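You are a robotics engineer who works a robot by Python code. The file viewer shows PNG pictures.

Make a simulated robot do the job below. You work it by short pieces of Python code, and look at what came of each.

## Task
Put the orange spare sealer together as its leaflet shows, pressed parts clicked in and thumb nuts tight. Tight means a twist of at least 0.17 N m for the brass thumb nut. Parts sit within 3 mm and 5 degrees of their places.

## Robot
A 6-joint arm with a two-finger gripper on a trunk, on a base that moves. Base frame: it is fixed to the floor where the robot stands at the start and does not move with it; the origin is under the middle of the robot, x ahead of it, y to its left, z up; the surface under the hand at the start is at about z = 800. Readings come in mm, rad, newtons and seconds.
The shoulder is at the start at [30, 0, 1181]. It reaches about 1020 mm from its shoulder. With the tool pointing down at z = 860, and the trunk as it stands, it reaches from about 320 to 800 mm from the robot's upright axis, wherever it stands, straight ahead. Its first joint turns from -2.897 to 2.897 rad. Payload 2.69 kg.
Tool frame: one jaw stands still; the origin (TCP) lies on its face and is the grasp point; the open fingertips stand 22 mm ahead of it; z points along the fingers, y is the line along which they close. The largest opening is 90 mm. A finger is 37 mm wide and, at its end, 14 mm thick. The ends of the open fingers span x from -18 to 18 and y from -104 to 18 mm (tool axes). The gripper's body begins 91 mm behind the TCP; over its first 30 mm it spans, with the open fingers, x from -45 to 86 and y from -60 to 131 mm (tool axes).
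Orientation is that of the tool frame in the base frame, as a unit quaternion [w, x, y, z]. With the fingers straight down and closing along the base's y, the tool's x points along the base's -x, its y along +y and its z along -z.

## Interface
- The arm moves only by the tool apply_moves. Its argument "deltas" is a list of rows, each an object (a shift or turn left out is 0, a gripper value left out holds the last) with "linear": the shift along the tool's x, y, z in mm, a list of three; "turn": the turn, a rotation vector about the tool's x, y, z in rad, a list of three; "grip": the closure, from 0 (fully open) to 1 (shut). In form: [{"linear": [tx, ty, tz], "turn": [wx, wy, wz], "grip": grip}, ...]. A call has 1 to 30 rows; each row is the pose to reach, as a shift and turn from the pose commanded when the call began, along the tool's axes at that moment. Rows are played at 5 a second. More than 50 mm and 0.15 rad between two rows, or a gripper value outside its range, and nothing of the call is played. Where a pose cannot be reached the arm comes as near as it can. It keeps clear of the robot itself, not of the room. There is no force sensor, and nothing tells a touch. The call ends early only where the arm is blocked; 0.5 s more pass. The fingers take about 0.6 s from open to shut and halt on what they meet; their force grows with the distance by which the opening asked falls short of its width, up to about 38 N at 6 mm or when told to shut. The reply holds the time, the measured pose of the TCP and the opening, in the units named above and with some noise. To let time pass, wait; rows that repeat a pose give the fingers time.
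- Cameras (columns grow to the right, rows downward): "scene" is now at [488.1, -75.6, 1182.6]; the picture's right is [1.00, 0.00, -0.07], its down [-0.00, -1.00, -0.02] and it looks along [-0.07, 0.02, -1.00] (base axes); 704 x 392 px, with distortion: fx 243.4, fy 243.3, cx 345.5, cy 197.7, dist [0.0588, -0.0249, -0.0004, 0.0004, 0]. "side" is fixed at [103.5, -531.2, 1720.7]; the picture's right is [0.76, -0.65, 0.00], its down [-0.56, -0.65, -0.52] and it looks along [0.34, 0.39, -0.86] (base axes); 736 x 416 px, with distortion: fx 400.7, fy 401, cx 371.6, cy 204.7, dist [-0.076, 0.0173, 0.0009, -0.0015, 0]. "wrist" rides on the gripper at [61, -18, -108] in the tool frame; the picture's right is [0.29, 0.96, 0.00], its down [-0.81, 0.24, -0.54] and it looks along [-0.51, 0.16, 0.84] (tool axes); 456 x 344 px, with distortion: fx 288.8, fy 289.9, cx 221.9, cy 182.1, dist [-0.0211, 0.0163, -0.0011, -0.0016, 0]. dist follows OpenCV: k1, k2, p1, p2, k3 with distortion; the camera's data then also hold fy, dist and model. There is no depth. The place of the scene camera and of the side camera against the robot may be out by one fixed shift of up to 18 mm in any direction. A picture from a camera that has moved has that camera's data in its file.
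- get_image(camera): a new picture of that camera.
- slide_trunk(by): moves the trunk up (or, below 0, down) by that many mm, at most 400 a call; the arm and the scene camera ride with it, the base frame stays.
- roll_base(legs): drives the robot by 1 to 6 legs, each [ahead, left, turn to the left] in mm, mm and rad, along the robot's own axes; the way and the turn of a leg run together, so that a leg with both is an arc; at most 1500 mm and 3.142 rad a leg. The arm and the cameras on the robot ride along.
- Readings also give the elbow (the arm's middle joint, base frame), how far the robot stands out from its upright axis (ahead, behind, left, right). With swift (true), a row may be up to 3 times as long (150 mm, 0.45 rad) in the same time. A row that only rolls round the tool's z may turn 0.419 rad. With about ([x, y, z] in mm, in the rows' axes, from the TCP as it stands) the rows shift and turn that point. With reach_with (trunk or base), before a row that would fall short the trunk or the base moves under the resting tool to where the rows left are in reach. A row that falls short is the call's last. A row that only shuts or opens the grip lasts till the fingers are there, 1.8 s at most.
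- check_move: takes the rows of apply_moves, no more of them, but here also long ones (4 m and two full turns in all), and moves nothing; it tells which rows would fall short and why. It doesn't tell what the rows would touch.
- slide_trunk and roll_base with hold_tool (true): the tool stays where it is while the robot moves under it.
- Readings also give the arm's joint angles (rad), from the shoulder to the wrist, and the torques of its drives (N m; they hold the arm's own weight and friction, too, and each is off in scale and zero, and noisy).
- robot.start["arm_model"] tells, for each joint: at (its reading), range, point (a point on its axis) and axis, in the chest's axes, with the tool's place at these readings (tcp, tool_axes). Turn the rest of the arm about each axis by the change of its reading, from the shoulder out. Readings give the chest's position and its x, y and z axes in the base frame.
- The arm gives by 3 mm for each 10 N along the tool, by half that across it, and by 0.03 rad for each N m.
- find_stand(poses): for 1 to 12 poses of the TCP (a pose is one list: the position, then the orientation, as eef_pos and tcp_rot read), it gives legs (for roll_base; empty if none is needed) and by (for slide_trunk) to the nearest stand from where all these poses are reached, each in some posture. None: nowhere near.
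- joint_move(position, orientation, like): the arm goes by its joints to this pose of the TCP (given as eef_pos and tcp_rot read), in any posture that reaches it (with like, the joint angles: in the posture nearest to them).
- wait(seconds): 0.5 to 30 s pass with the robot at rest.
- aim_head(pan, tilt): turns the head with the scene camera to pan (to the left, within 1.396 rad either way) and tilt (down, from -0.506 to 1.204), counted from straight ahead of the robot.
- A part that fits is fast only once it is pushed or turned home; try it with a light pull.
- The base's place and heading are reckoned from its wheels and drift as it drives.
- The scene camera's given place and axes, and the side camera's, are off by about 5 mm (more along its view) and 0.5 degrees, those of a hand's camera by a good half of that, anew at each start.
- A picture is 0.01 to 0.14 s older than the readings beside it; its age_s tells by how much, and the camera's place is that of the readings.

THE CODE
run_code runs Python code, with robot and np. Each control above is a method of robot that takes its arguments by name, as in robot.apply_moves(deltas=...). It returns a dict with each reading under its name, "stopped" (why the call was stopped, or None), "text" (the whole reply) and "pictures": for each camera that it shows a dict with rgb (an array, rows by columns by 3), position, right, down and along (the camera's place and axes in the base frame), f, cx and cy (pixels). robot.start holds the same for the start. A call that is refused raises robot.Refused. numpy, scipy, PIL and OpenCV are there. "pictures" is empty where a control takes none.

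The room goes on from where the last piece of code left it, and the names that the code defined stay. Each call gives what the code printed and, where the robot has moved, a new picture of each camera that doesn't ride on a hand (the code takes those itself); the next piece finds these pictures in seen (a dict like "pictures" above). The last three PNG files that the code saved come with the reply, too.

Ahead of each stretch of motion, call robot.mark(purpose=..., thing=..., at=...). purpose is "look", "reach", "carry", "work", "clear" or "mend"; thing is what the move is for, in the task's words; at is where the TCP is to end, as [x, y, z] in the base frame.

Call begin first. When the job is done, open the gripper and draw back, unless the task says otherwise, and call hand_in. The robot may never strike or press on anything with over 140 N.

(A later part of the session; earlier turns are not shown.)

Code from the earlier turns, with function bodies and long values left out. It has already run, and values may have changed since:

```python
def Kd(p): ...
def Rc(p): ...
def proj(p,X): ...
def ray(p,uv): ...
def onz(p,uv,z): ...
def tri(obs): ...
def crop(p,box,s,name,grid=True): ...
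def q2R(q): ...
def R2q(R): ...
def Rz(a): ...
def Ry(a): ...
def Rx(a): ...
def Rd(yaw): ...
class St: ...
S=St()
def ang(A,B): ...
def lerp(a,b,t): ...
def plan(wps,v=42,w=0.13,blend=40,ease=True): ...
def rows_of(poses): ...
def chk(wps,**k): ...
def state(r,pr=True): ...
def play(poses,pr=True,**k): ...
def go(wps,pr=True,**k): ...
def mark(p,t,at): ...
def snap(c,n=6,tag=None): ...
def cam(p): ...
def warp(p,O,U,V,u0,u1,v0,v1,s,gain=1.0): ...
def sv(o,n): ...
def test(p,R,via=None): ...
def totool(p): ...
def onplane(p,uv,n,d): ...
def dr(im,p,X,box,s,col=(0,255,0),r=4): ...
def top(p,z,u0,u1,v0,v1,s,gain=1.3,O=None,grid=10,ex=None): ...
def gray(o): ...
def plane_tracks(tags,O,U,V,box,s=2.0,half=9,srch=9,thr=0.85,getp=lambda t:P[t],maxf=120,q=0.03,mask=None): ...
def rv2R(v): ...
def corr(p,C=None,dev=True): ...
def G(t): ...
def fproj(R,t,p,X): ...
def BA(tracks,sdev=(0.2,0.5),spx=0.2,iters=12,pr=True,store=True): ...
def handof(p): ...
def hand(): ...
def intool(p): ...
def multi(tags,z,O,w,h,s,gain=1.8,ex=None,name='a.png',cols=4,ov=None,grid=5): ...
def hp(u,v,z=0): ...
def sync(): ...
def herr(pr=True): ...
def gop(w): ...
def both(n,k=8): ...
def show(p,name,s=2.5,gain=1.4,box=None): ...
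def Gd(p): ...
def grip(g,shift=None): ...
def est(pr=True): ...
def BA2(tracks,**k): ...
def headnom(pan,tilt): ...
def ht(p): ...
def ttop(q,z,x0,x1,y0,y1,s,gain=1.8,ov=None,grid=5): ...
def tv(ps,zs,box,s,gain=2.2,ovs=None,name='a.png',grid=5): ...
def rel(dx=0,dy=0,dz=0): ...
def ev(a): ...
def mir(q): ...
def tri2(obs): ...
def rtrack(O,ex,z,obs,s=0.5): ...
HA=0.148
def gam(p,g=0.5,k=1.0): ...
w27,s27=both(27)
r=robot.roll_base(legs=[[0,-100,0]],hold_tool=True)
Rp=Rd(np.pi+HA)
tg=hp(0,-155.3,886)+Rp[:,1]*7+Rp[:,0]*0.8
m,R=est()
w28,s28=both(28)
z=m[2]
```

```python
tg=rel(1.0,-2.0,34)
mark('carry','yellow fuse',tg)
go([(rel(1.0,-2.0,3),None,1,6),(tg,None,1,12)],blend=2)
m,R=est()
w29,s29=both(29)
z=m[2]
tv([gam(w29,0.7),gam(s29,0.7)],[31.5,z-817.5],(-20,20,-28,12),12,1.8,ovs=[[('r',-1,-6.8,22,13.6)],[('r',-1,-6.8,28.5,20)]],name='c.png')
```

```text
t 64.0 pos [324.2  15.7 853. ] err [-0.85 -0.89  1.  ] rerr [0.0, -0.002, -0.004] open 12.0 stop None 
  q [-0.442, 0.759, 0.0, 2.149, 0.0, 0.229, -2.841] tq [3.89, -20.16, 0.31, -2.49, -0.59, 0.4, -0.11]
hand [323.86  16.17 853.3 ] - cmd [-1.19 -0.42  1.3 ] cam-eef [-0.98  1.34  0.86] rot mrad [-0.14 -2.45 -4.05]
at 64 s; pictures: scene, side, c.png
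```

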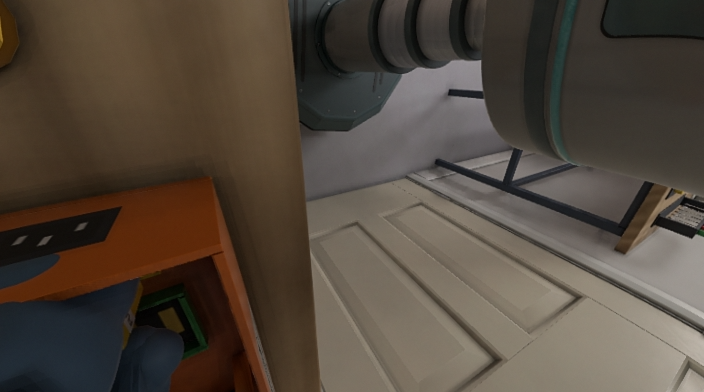

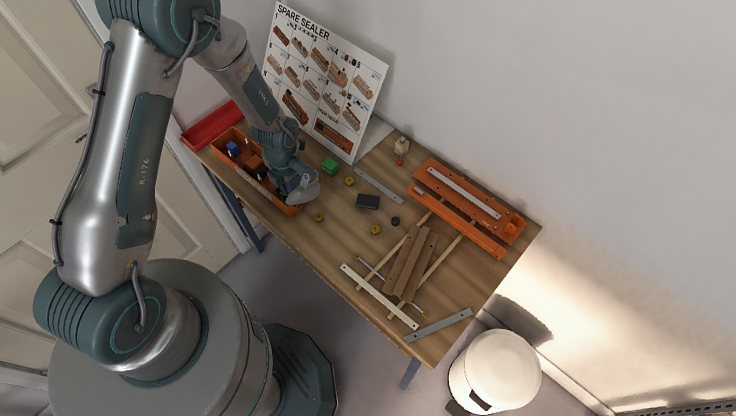

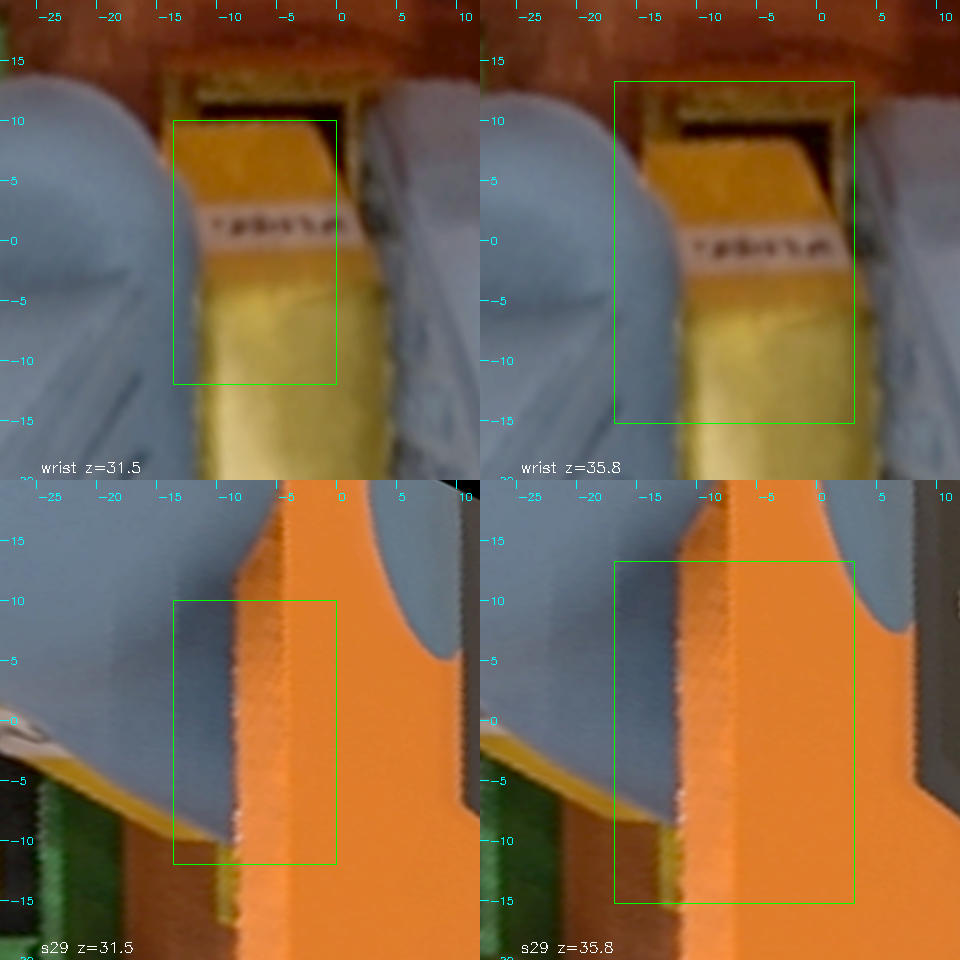

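```python
def about(pt,Rn,shift=(0,0,0)):
    """TCP position so that tool point pt (plus a shift in present tool axes) is kept with the new orientation"""
    pt=np.array(pt,float); return S.p+S.R@(pt+np.array(shift,float))-Rn@pt
RV=S.R.copy()
Rn=S.R@Rx(-0.11); tg=about((-0.5,-7.4,31.5),Rn,(-1.3,0.9,0))
mark('mend','yellow fuse',tg)
go([(tg,Rn,1,3)],w=0.04)
m,R=est()
w30,s30=both(30)
z=m[2]
tv([gam(w30,0.7),gam(s30,0.7)],[31.5,35.8],(-20,20,-28,12),12,1.8,ovs=[[('r',-1,-6.8,22,13.6)],[('r',-1,-6.8,28.5,20)]],name='c.png')
```

```text
t 65.2 pos [323.9  17.8 852.8] err [ 0.52 -1.17  0.18] rerr [0.008, 0.001, 0.002] open 12.0 stop None 
  q [-0.501, 0.771, 0.0, 2.126, -0.34, 0.295, -2.459] tq [-0.33, -22.99, 0.66, -2.48, -0.19, 0.88, 0.07]
hand [323.67  17.8  852.82] - cmd [ 0.29 -1.17  0.2 ] cam-eef [-0.67  0.01  0.06] rot mrad [5.4  0.04 1.09]
at 65 s; pictures: scene, side, c.png
```

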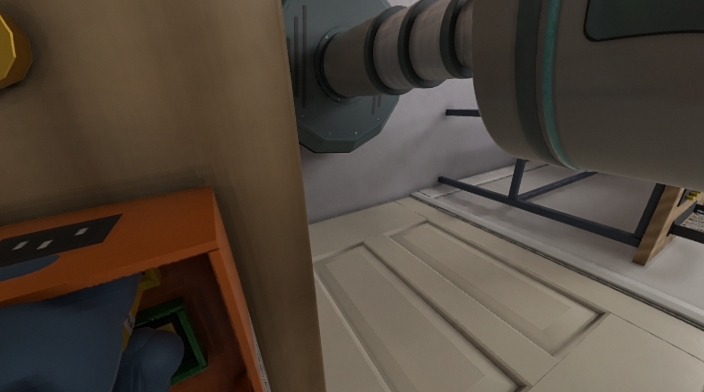

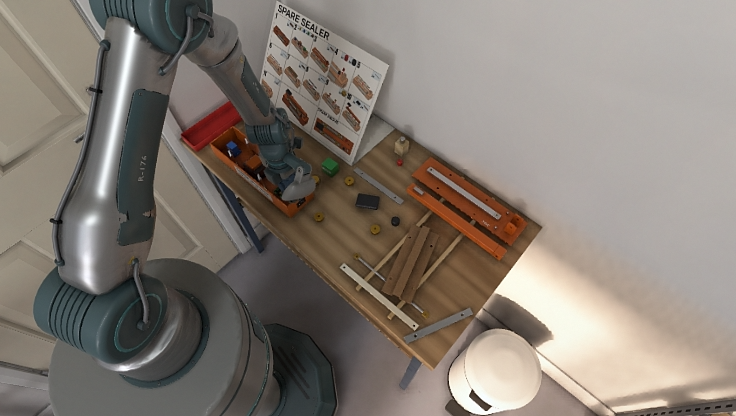

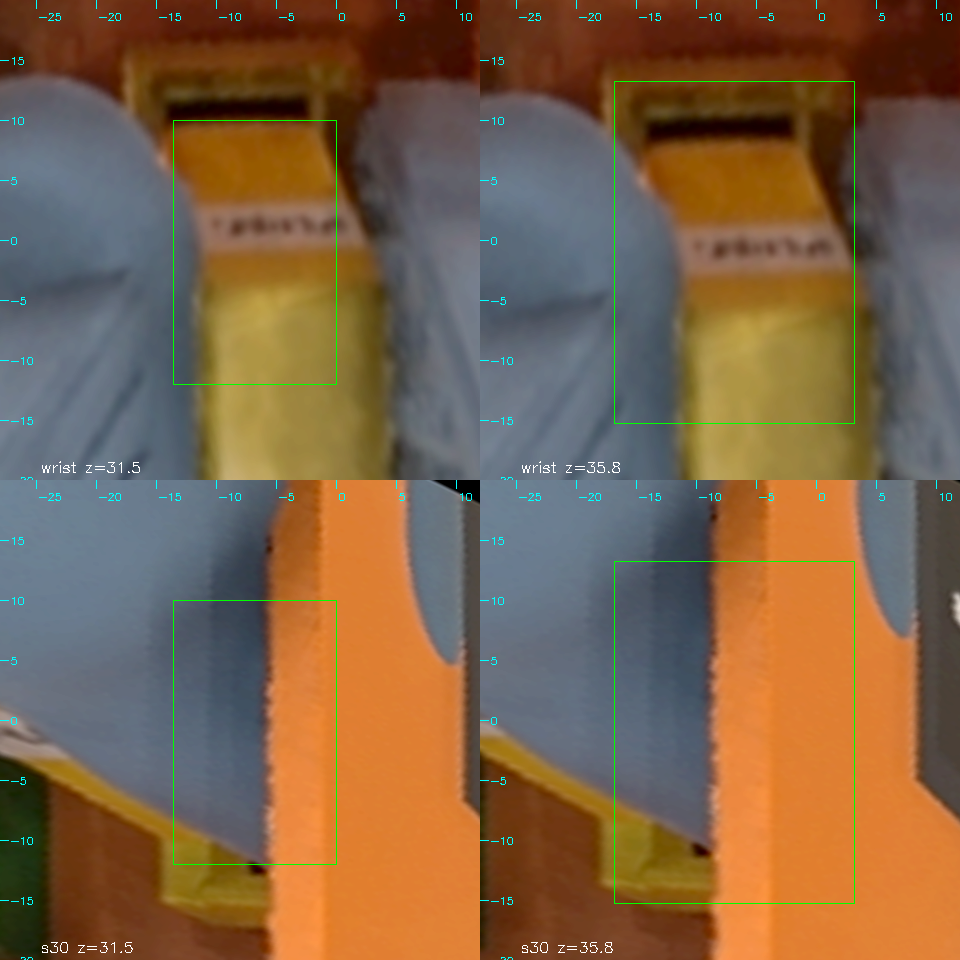

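```python
tg=S.p+[0,0,-8]
mark('work','yellow fuse',tg)
go([(tg,None,1,3)])
m,R=est()
w31,s31=both(31)
tv([gam(w31,0.7),gam(s31,0.7)],[28,31.5],(-20,20,-28,12),12,1.8,ovs=[[('r',-1,-6.8,28.5,20)],[('r',-1,-6.8,22,13.6)]],name='c.png')
```

```text
t 66.5 pos [322.8  17.9 846.5] err [-0.58 -1.07  1.88] rerr [0.007, 0.005, 0.0] open 11.5 stop None 
  q [-0.501, 0.787, 0.0, 2.117, -0.344, 0.288, -2.456] tq [-0.04, -20.63, 1.01, -3.98, -0.1, -0.2, -0.01]
hand [323.24  17.91 846.63] - cmd [-0.14 -1.06  2.01] cam-eef [1.25 0.03 0.38] rot mrad [ 6.13  2.81 -1.42]
at 66 s; pictures: scene, side, c.png
```

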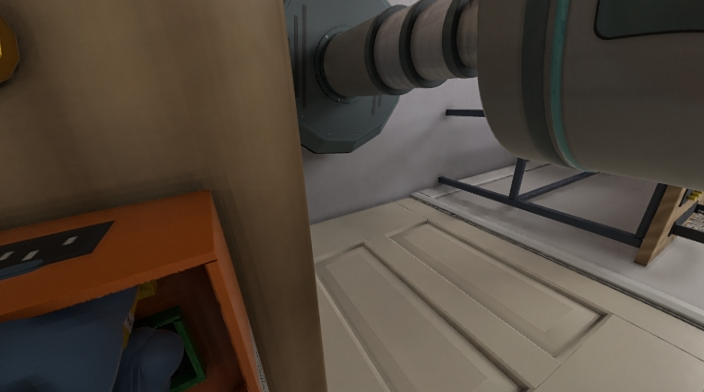

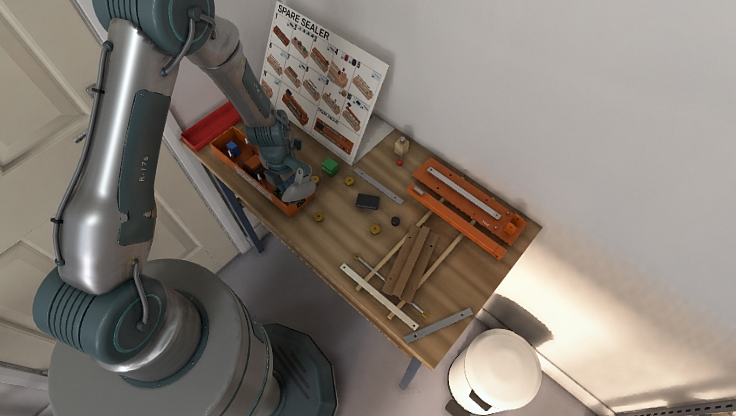

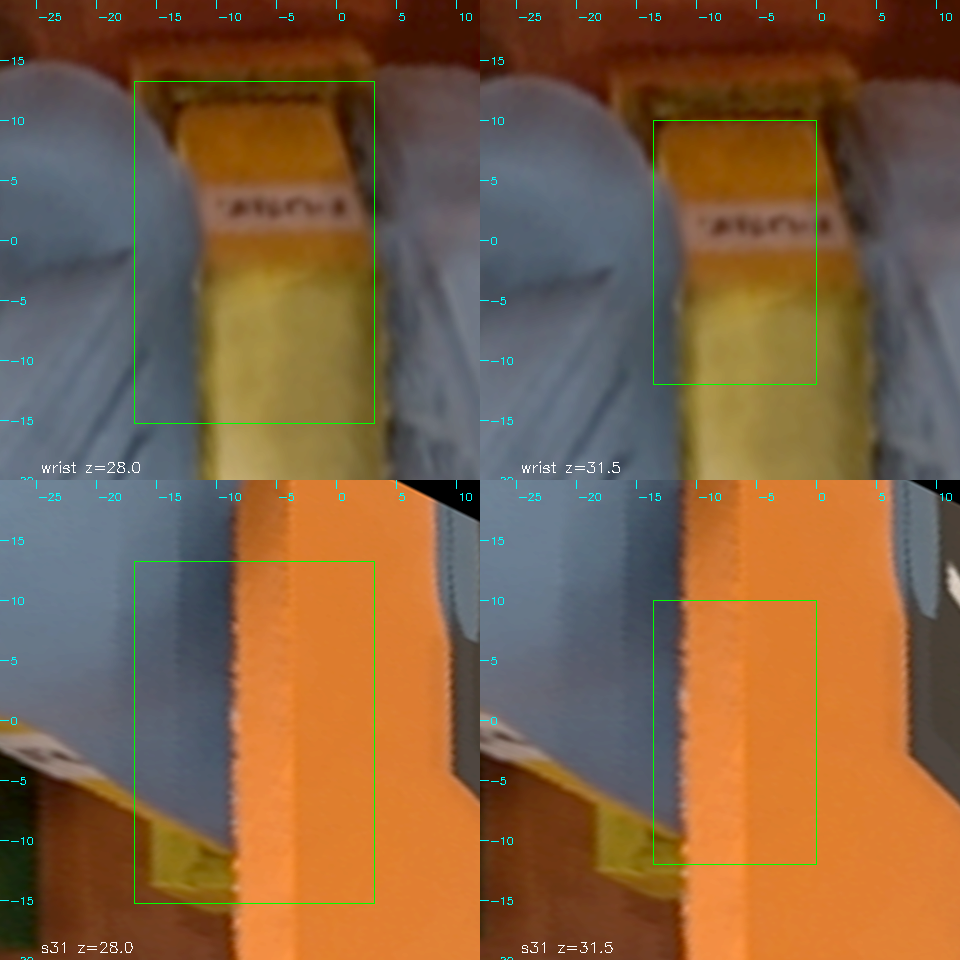

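```python
tg=np.r_[S.p[:2],832.5]
mark('work','yellow fuse',np.r_[S.p[:2],843])
go([(tg,None,1,3.5)])
m,R=est()
w32,s32=both(32)
tv([gam(w32,0.7),gam(s32,0.7)],[25,31.5],(-20,20,-28,12),12,1.8,ovs=[[('r',-1,-6.8,28.5,20)],[('r',-1,-6.8,22,13.6)]],name='c.png')
```

```text
t 67.6 pos [322.5  17.3 841.9] err [-0.88 -1.67  9.4 ] rerr [0.009, 0.003, 0.0] open 11.5 stop None 
  q [-0.499, 0.801, 0.0, 2.112, -0.344, 0.279, -2.457] tq [-0.84, -12.02, 0.36, -1.31, 0.13, -0.81, 0.1]
hand [322.88  17.61 842.24] - cmd [-0.5  -1.37  9.74] cam-eef [1.08 0.87 0.97] rot mrad [10.03  1.62  1.54]
at 68 s; pictures: scene, side, c.png
```

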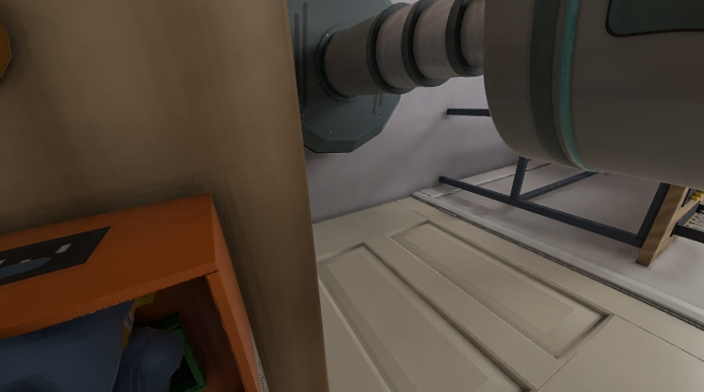

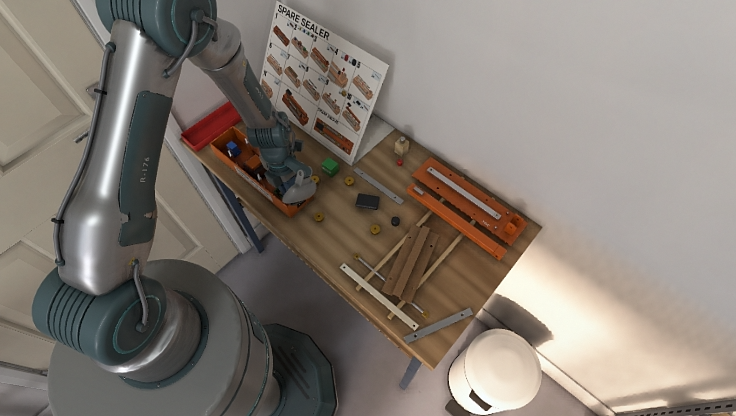

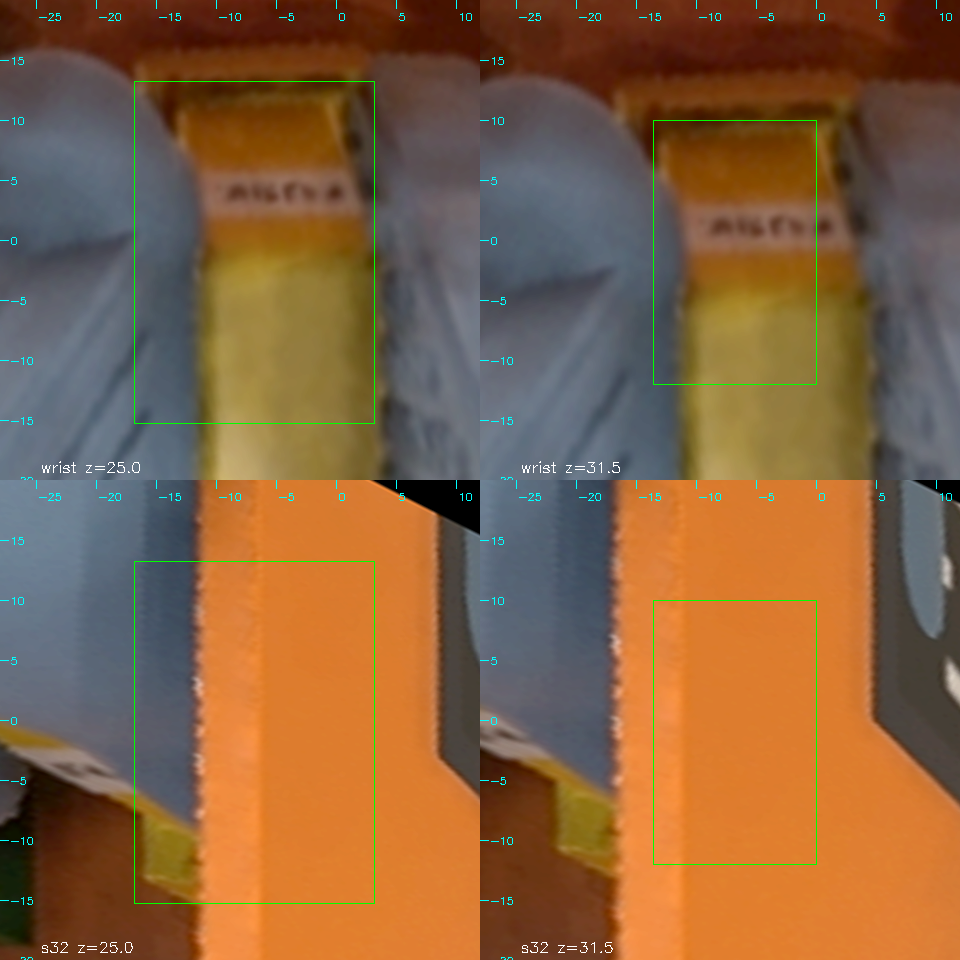

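```python
tg=np.r_[S.p[:2],845.0]
mark('work','yellow fuse',tg)
go([(tg,None,1,6)])
m,R=est()
w33,s33=both(33)
tv([gam(w32,0.7),gam(w33,0.7),gam(s33,0.7)],[25,31.5],(-20,20,-28,12),10,1.8,ovs=[[('r',-1,-6.8,28.5,20)],[('r',-1,-6.8,22,13.6)]],name='c.png')
```

```text
t 68.6 pos [321.9  17.3 843.8] err [-1.48 -1.67 -1.2 ] rerr [0.005, 0.002, -0.002] open 11.5 stop None 
  q [-0.501, 0.794, 0.0, 2.119, -0.356, 0.281, -2.442] tq [-0.72, -26.62, 0.16, -3.07, -0.2, 0.33, 0.1]
hand [321.89  17.45 843.5 ] - cmd [-1.49 -1.52 -1.5 ] cam-eef [-0.03  0.43 -0.87] rot mrad [ 6.79  2.38 -1.98]
at 69 s; pictures: scene, side, c.png
```

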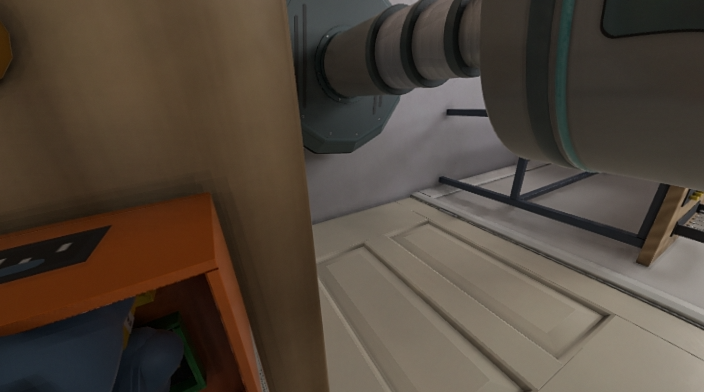

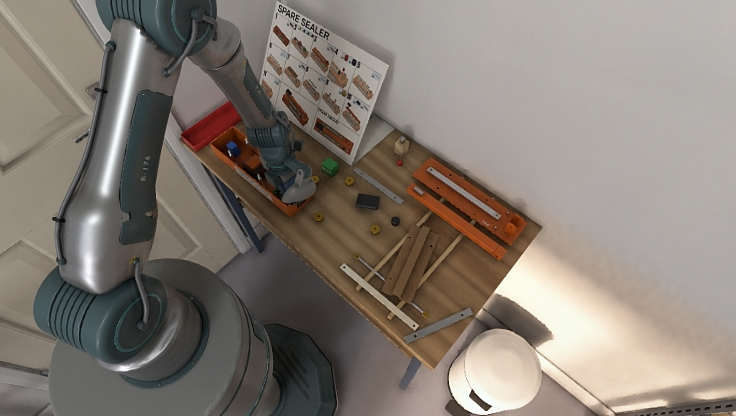

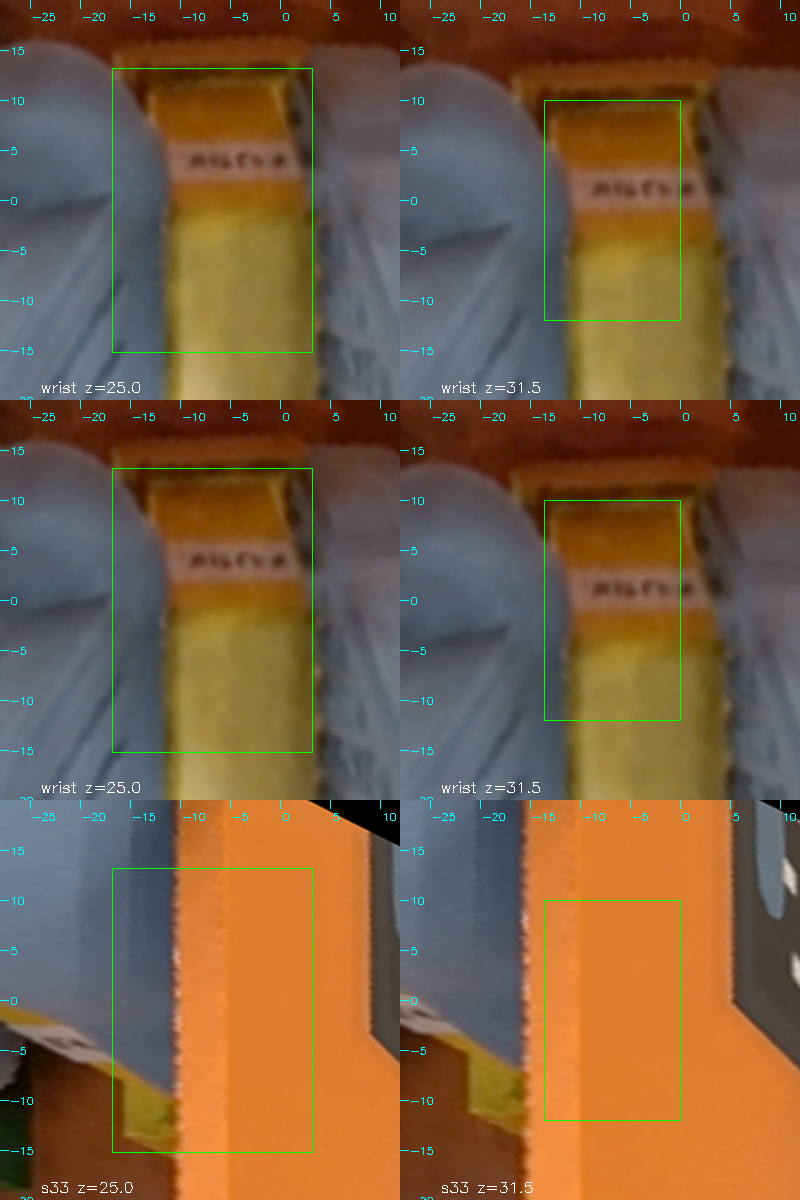

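```python
tg=np.r_[S.p[:2],847.5]
mark('work','yellow fuse',tg)
go([(tg,None,1,6)])
m,R=est()
w34,s34=both(34)
tv([gam(w34,0.7),gam(s34,0.7)],[25,31.5],(-20,20,-28,12),10,1.8,ovs=[[('r',-1,-6.8,28.5,20)],[('r',-1,-6.8,22,13.6)]],name='c.png')
```

```text
t 69.3 pos [321.8  18.8 846.3] err [-1.58 -0.17 -1.2 ] rerr [0.008, 0.001, 0.0] open 11.5 stop None 
  q [-0.501, 0.784, 0.0, 2.124, -0.351, 0.283, -2.447] tq [0.06, -24.72, -0.57, -3.13, -0.1, 0.73, 0.02]
hand [321.97  18.51 846.48] - cmd [-1.4  -0.46 -1.02] cam-eef [ 0.49 -0.83  0.5 ] rot mrad [ 8.12  0.89 -0.21]
at 69 s; pictures: scene, side, c.png
```

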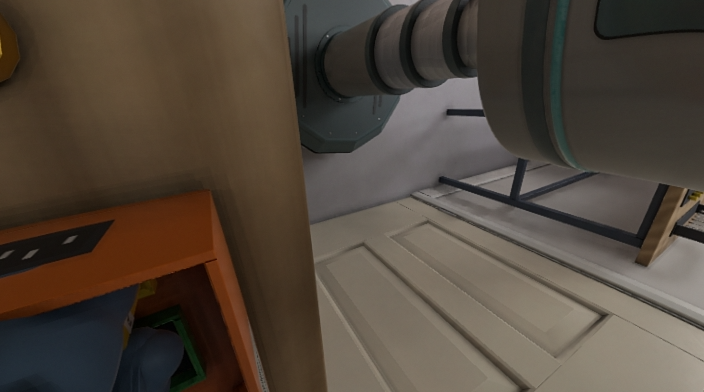

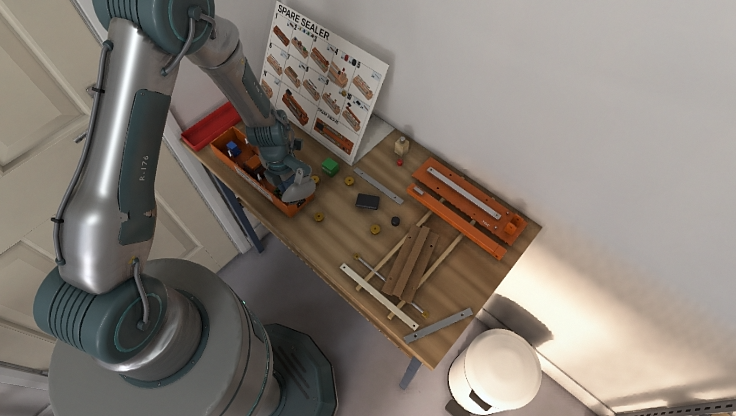

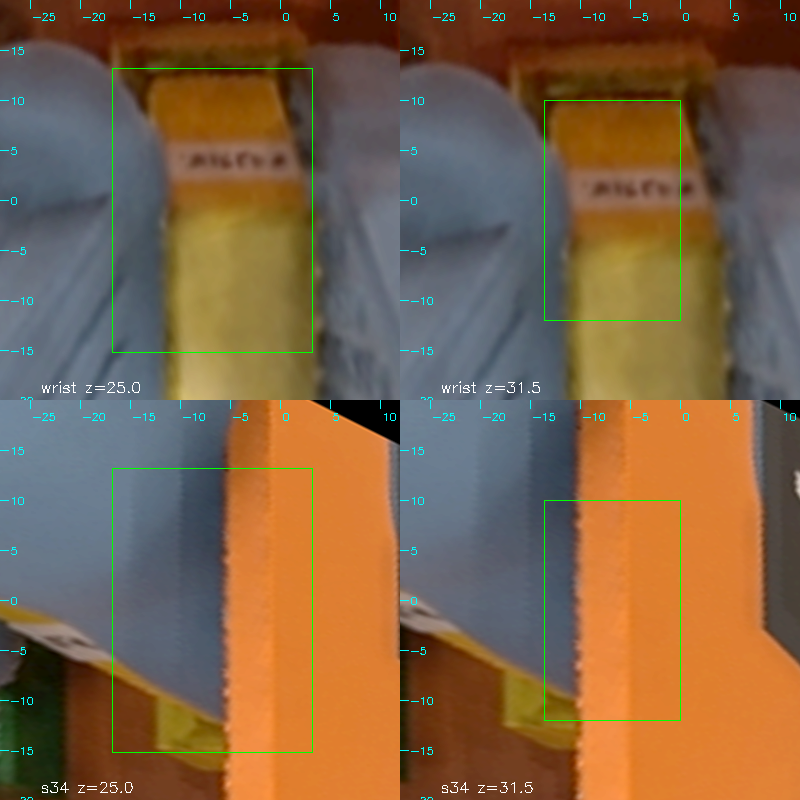

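```python
xy=S.p[:2]+[-0.5,-0.8]
mark('work','yellow fuse',np.r_[xy,842])
go([(np.r_[xy,852.5],None,1,6)])
for z in (847,845,843,841,838,835):
    play([(np.r_[xy,z],S.R,1)],False); r=S.last
    print(z,r['eef_pos'],r['joint torques'],r['opening'])
w35,s35=both(35)
tv([gam(w35,0.7),gam(s35,0.7)],[25,31.5],(-20,20,-28,12),10,1.8,ovs=[[('r',-1,-6.8,28.5,20)],[('r',-1,-6.8,22,13.6)]],name='c.png')
```

```text
t 69.8 pos [322.2  17.7 852.6] err [-0.68 -0.47  0.1 ] rerr [0.01, 0.001, 0.0] open 11.5 stop None 
  q [-0.499, 0.77, 0.0, 2.128, -0.337, 0.291, -2.464] tq [0.87, -24.24, 0.41, -3.31, -0.54, 0.94, 0.05]
847 [322.5, 16.1, 849.3] [1.75, -21.03, 0.23, -2.64, -0.48, 0.87, 0.08] 11.5
845 [322.9, 17.9, 847.7] [1.46, -21.59, -0.02, -2.25, -0.29, 0.77, 0.07] 11.5
843 [322.6, 17.4, 845.9] [0.99, -19.84, 0.75, -2.97, -0.23, 0.61, 0.03] 11.5
841 [323.9, 17.4, 844.4] [0.5, -19.95, 0.4, -3.05, -0.36, 0.29, 0.01] 11.5
838 [324.7, 16.8, 841.9] [0.46, -18.38, 0.26, -3.11, -0.18, 0.18, 0.04] 11.5
835 [324.7, 16.8, 841.6] [0.65, -14.94, 0.4, -1.93, -0.17, -0.24, 0.06] 11.5
at 73 s; pictures: scene, side, c.png
```

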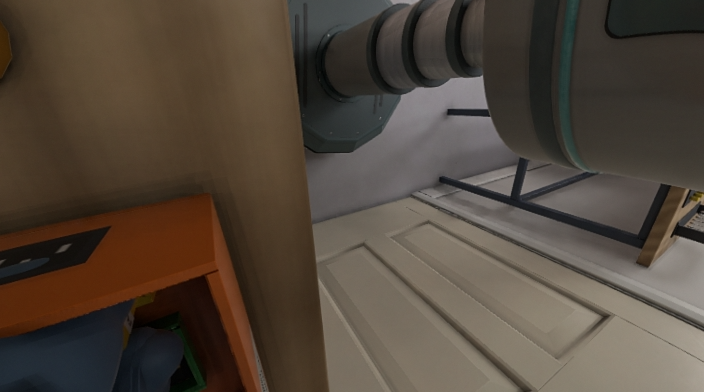

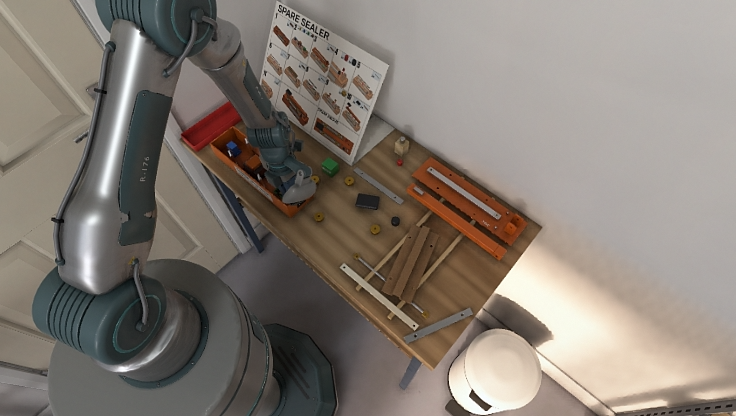

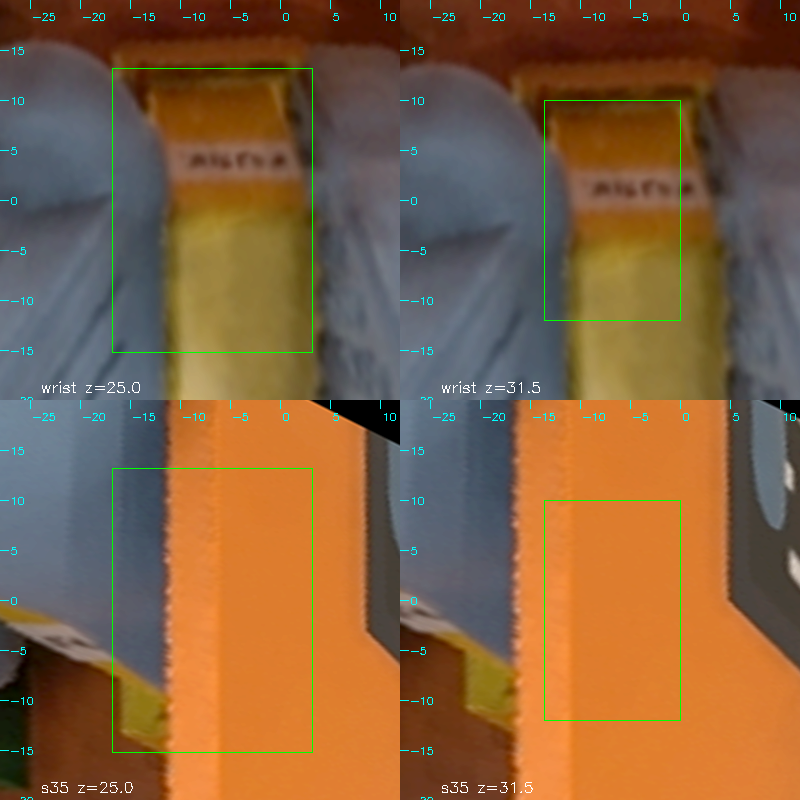

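```python
xy=S.p[:2]+[0.6,0.0]
mark('mend','yellow fuse',np.r_[xy,890])
play([(np.r_[xy,841.5],S.R,1),(np.r_[xy,842],S.R,gop(20)),(np.r_[xy,842],S.R,gop(20))],False)
Rg=Rd(HA+np.pi/2); FS=hp(0,-155.3); 
go([(np.r_[xy+[0,0.5],856],None,gop(20),6),(np.r_[xy+[0,3],892],Rd(np.pi+HA),gop(22),20),(FS+[0,0,895]+Rd(2.5)[:,1]*8,Rd(2.5),gop(25)),(FS+[0,0,888]+Rg[:,1]*13,Rg,gop(25))],blend=5)
m,R=est()
w36,s36=both(36); show(w36,'a.png',2.5,1.8)
z=m[2]
tv([w36,s36],[z-861,z-838.5,z-817.5],(-30,30,-60,35),5.2,2.4,ovs=[[('r',0,-13,14,22),('r',10,-13,69,78.6)],[('r',0,-13,14,22)],[('r',0,-13,20,28.5)]],name='c.png')
```

```text
t 77.6 pos [308.8  16.9 888.6] err [-0.87 -2.45  0.6 ] rerr [-0.0, 0.003, -0.005] open 24.2 stop None 
  q [-0.459, 0.661, 0.0, 2.206, 0.003, 0.272, -1.255] tq [-1.76, -21.36, 0.3, -4.09, -0.04, 0.13, 0.0]
hand [308.83  16.44 888.53] - cmd [-0.84 -2.91  0.53] cam-eef [ 0.09 -1.31 -0.19] rot mrad [ 0.2  0.1 -4.9]
at 78 s; pictures: scene, side, a.png, c.png
```

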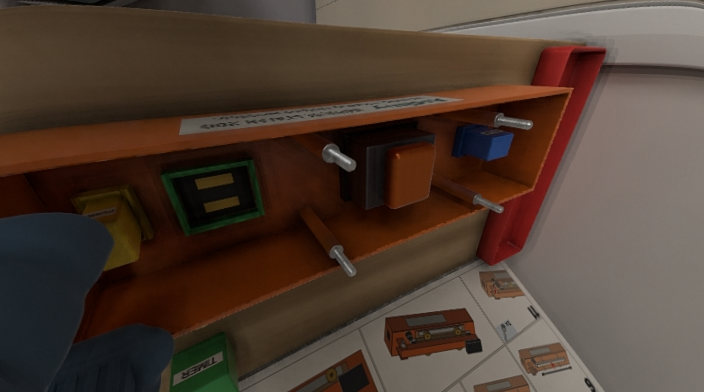

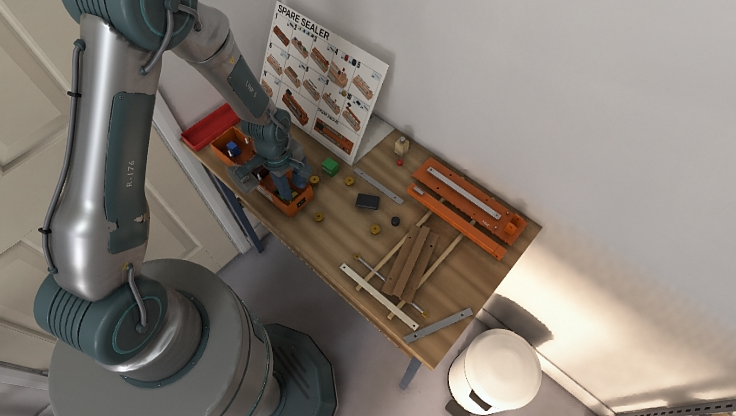

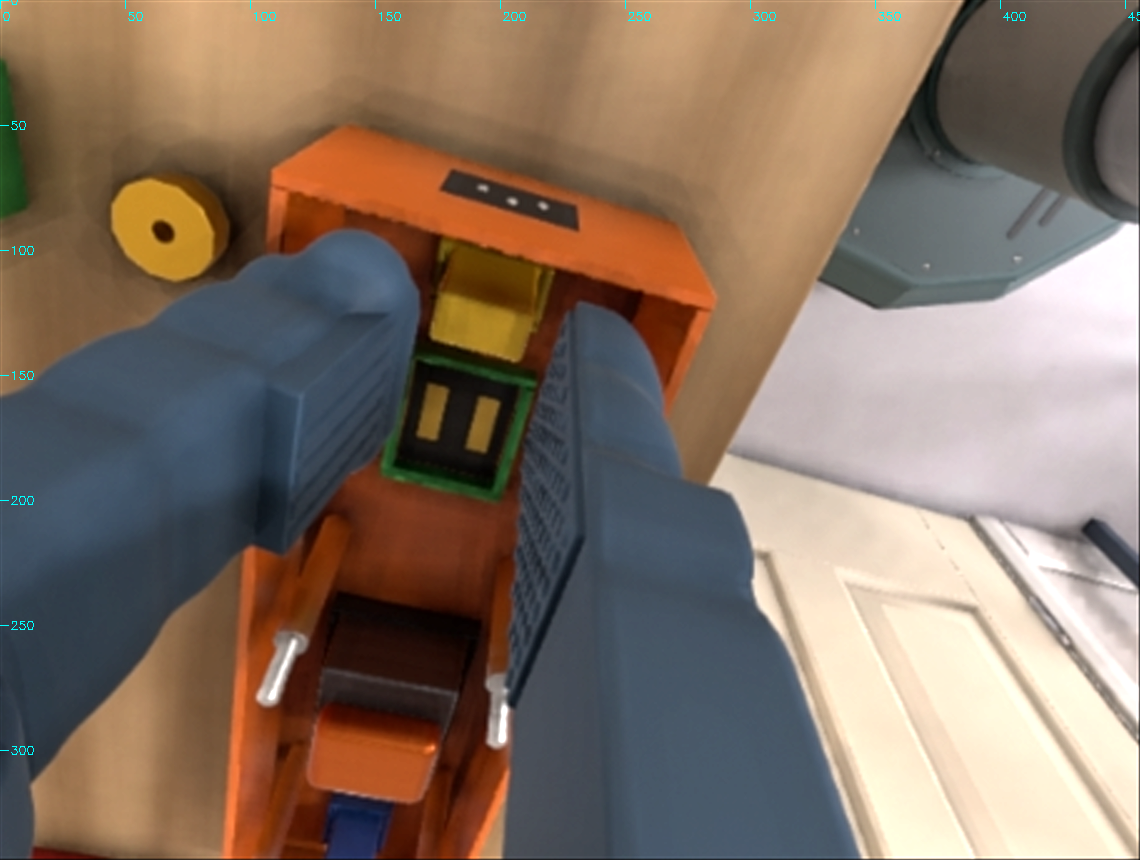

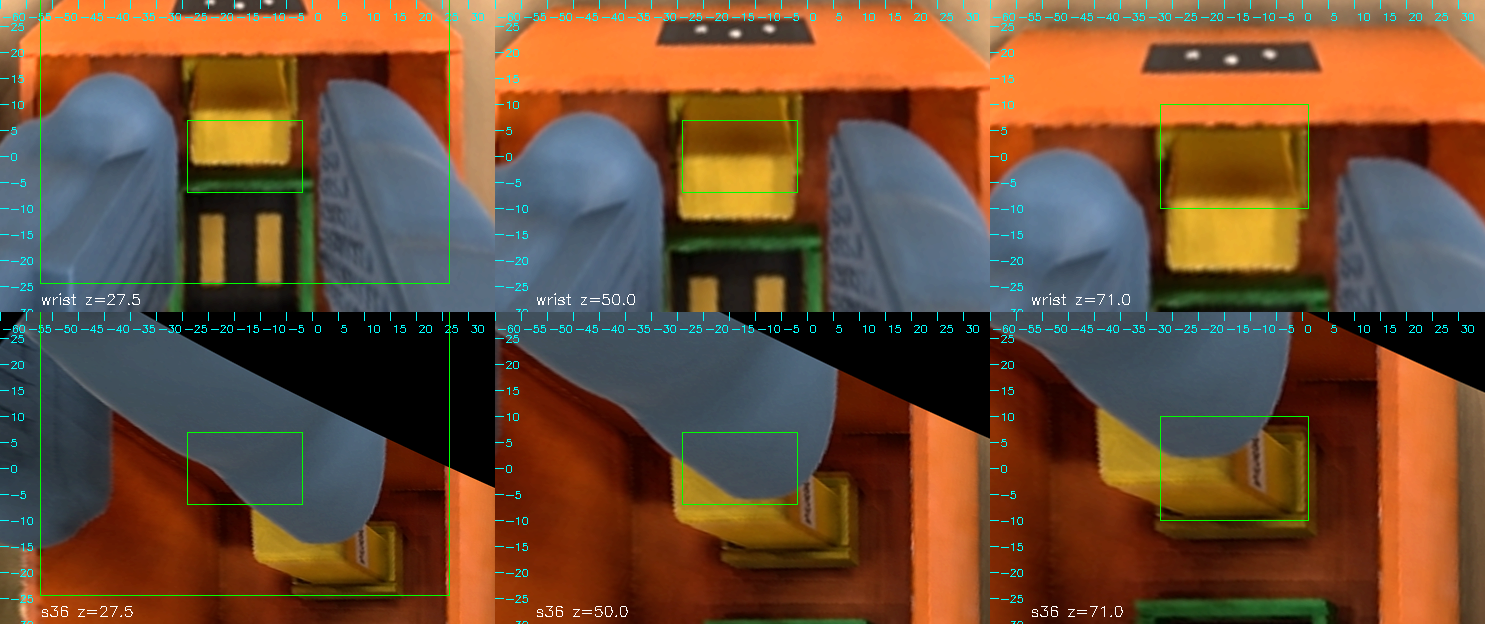

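```python
tg=rel(-3.8,-0.7,42.5)
mark('mend','yellow fuse',tg)
go([(rel(-3.8,-0.7,4),None,gop(25.3),6),(rel(-3.8,-0.7,30),None,gop(25.3),10),(tg,None,gop(25.3),4)],blend=2)
m,R=est()
w37,s37=both(37); show(w37,'a.png',2.5,1.8)
z=m[2]
tv([w37,s37],[z-861,z-841,z-817.5],(-30,30,-60,35),5.2,2.4,ovs=[[('r',0,-13,14,22),('r',10,-13,69,78.6)],[('r',0,-13,14,22)],[('r',0,-13,20,28.5)]],name='c.png')
```

```text
t 79.5 pos [309.8  20.9 844.7] err [-0.   -2.31 -0.8 ] rerr [0.003, 0.003, -0.004] open 24.2 stop None 
  q [-0.469, 0.77, 0.0, 2.176, 0.005, 0.192, -1.251] tq [-0.51, -22.88, 0.02, -3.38, 0.03, -0.04, -0.03]
hand [309.67  21.2  844.73] - cmd [-0.14 -2.02 -0.77] cam-eef [-0.38  0.85  0.09] rot mrad [ 1.09  0.95 -3.47]
at 80 s; pictures: scene, side, a.png, c.png
```

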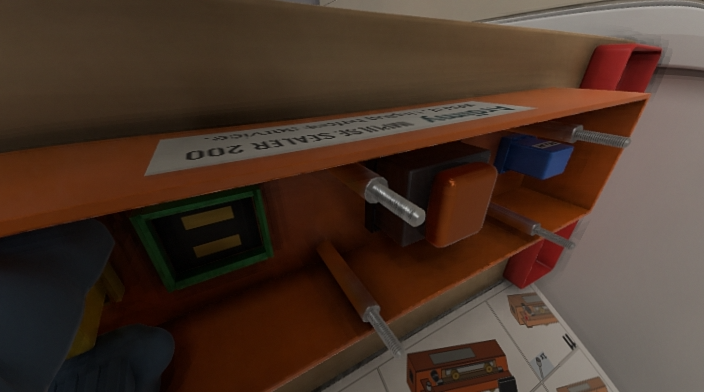

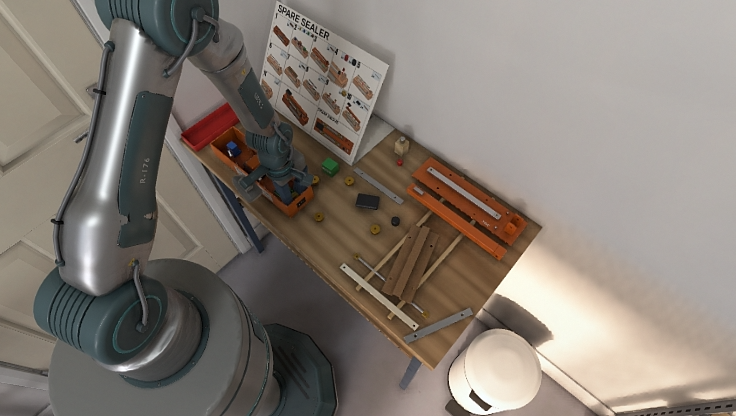

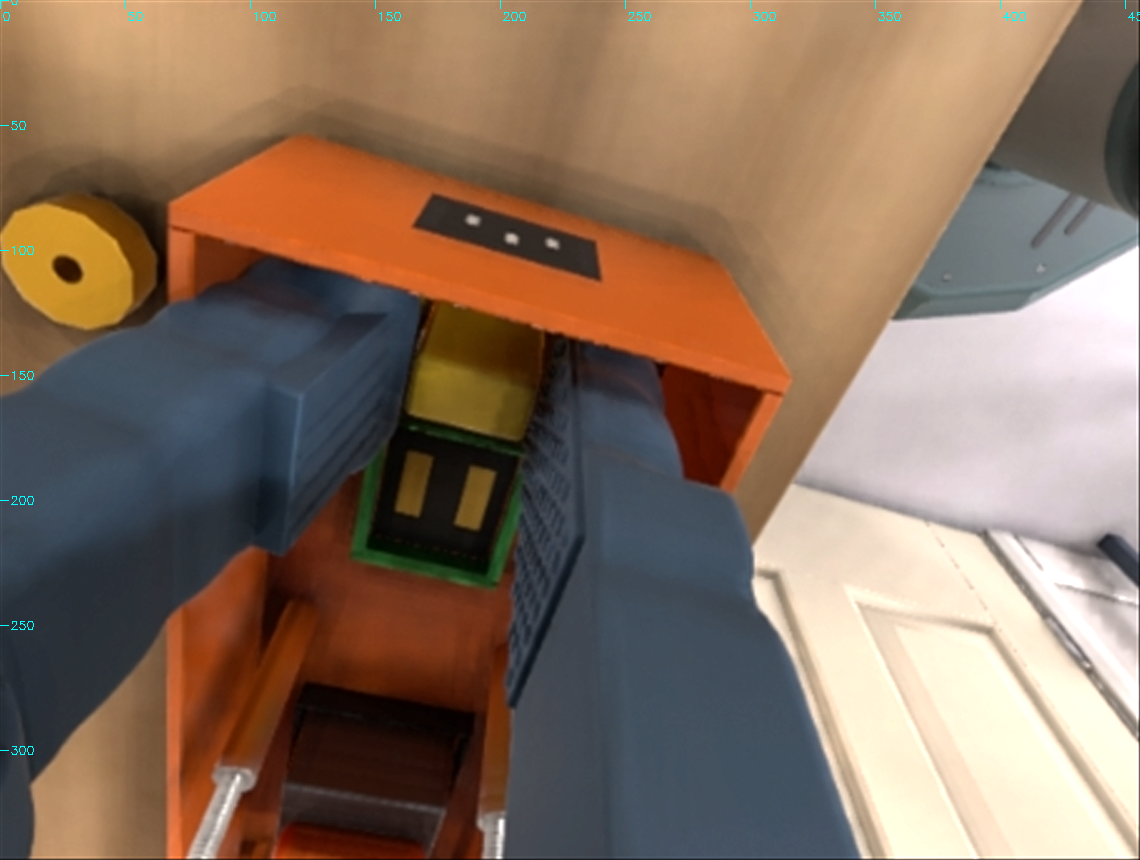

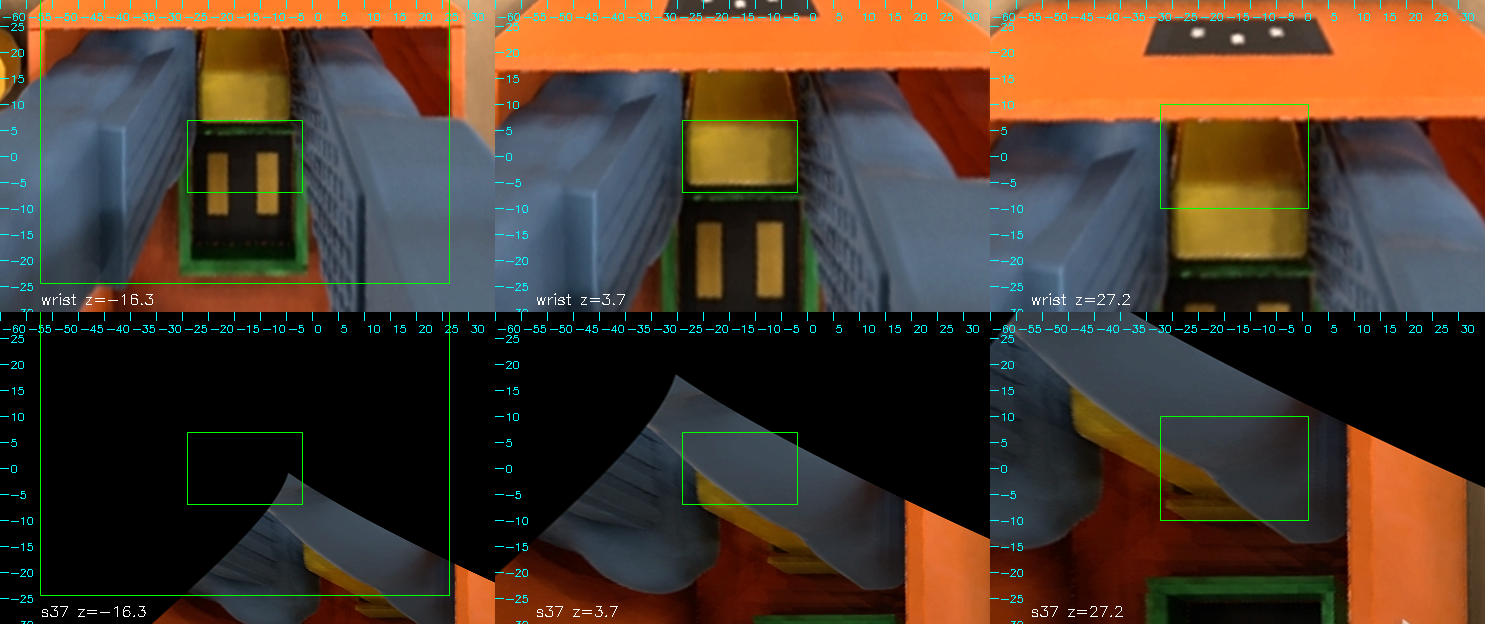

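```python
mark('work','yellow fuse',rel(3,-1.7,2))
R_=S.R
a=rel(0,-1.7,0); b=rel(3.0,-1.7,0)
play([(a,R_,gop(19.8))]*3+[(a*0.5+b*0.5,R_,gop(19.8)),(b,R_,gop(19.8)),(b,R_,gop(19.8)),(b,R_,1),(b,R_,1)])
w38,s38=both(38)
go([(rel(0,0,11.5),None,1,3)])
m,R=est()
w39,s39=both(39)
tv([gam(w38,.7),gam(w39,.7),gam(s39,.7)],[3.7,25],(-32,20,-36,10),8,1.8,ovs=[[('r',0,-11,13.5,22)],[('r',0,-11,20,28.5)]],name='c.png')
```

```text
t 81.7 pos [310.5  19.7 845.3] err [-1.43 -0.8  -0.2 ] rerr [0.006, -0.002, -0.001] open 20.3 stop None 
  q [-0.461, 0.771, 0.0, 2.176, 0.019, 0.185, -1.276] tq [0.27, -22.6, 0.07, -2.12, -0.24, 0.29, 0.07]
t 83.0 pos [311.5  19.2 843.8] err [-0.43 -1.3   9.8 ] rerr [0.008, -0.009, -0.001] open 20.3 stop None 
  q [-0.461, 0.778, 0.0, 2.171, 0.023, 0.182, -1.279] tq [-0.14, -11.2, 0.02, -1.86, -0.05, -0.75, 0.01]
hand [311.6   19.2  844.06] - cmd [-0.33 -1.29 10.06] cam-eef [0.29 0.01 0.73] rot mrad [ 7.94 -8.65 -0.62]
at 83 s; pictures: scene, side, c.png
```

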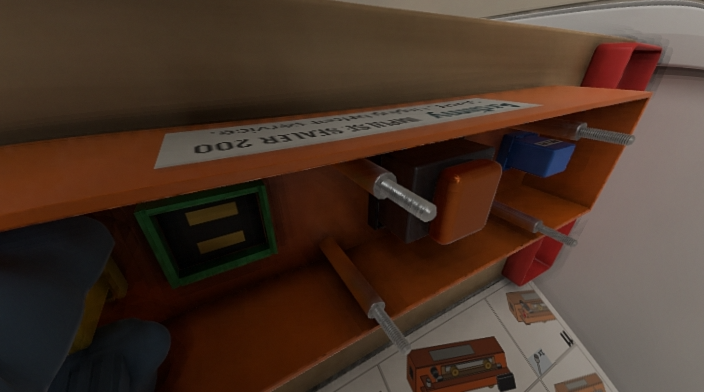

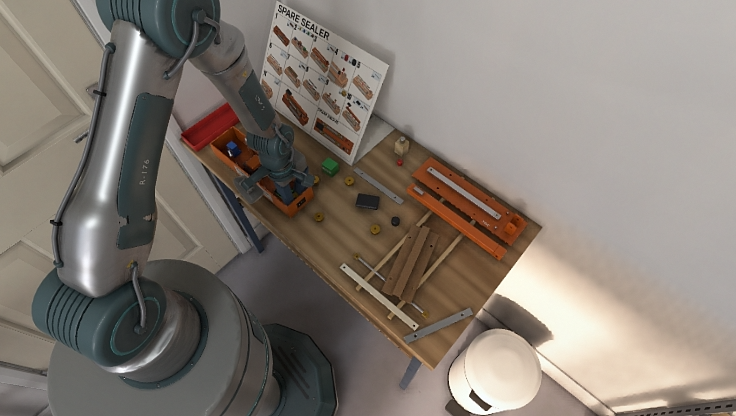

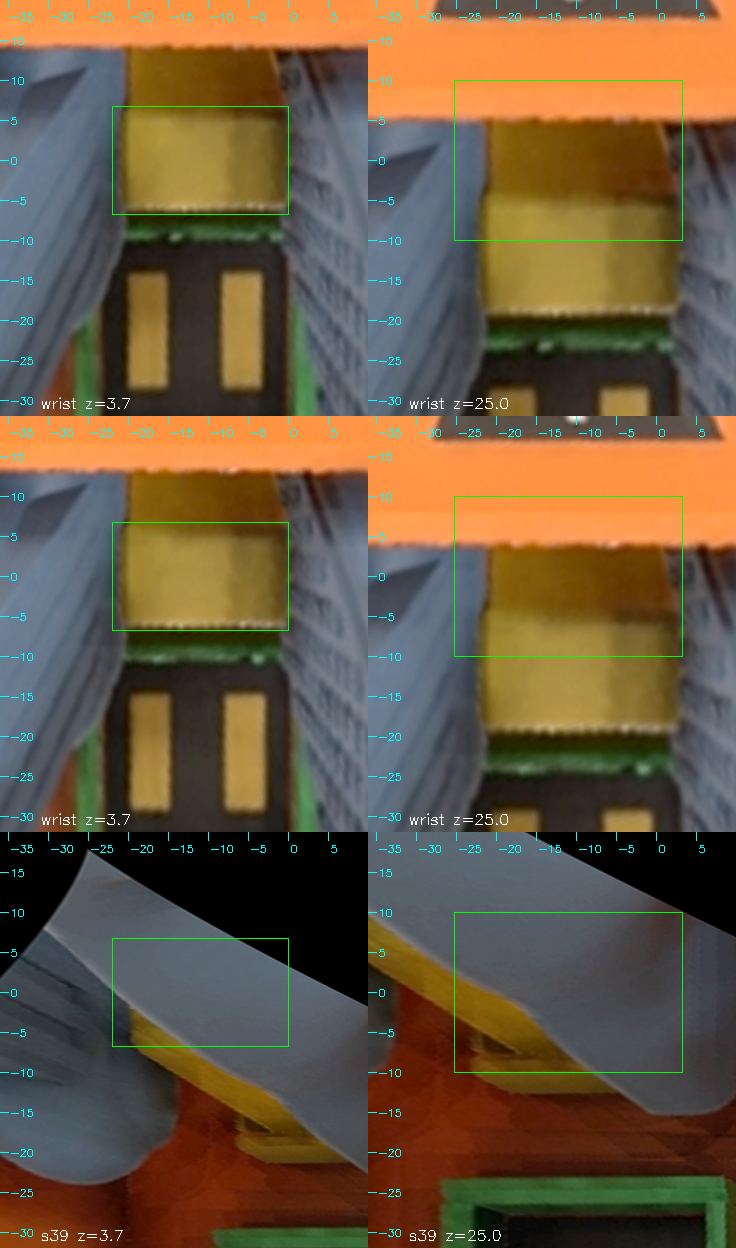

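```python
tg=np.r_[S.p[:2],848.0]
mark('work','yellow fuse',tg)
go([(tg,None,1,6)])
m,R=est()
w40,s40=both(40)
tv([gam(w39,.7),gam(w40,.7),gam(s40,.7)],[3.7,25],(-32,20,-36,10),8,1.8,ovs=[[('r',0,-11,13.5,22)],[('r',0,-11,20,28.5)]],name='c.png')
```

```text
t 84.1 pos [311.   19.8 846.4] err [-0.93 -0.7  -1.6 ] rerr [0.005, -0.004, 0.001] open 20.3 stop None 
  q [-0.461, 0.766, 0.0, 2.18, 0.023, 0.185, -1.281] tq [0.86, -24.58, 0.39, -1.53, -0.02, 0.89, 0.02]
hand [311.37  19.93 846.28] - cmd [-0.55 -0.57 -1.72] cam-eef [ 1.07  0.37 -0.34] rot mrad [ 6.78 -5.12  0.08]
at 84 s; pictures: scene, side, c.png
```

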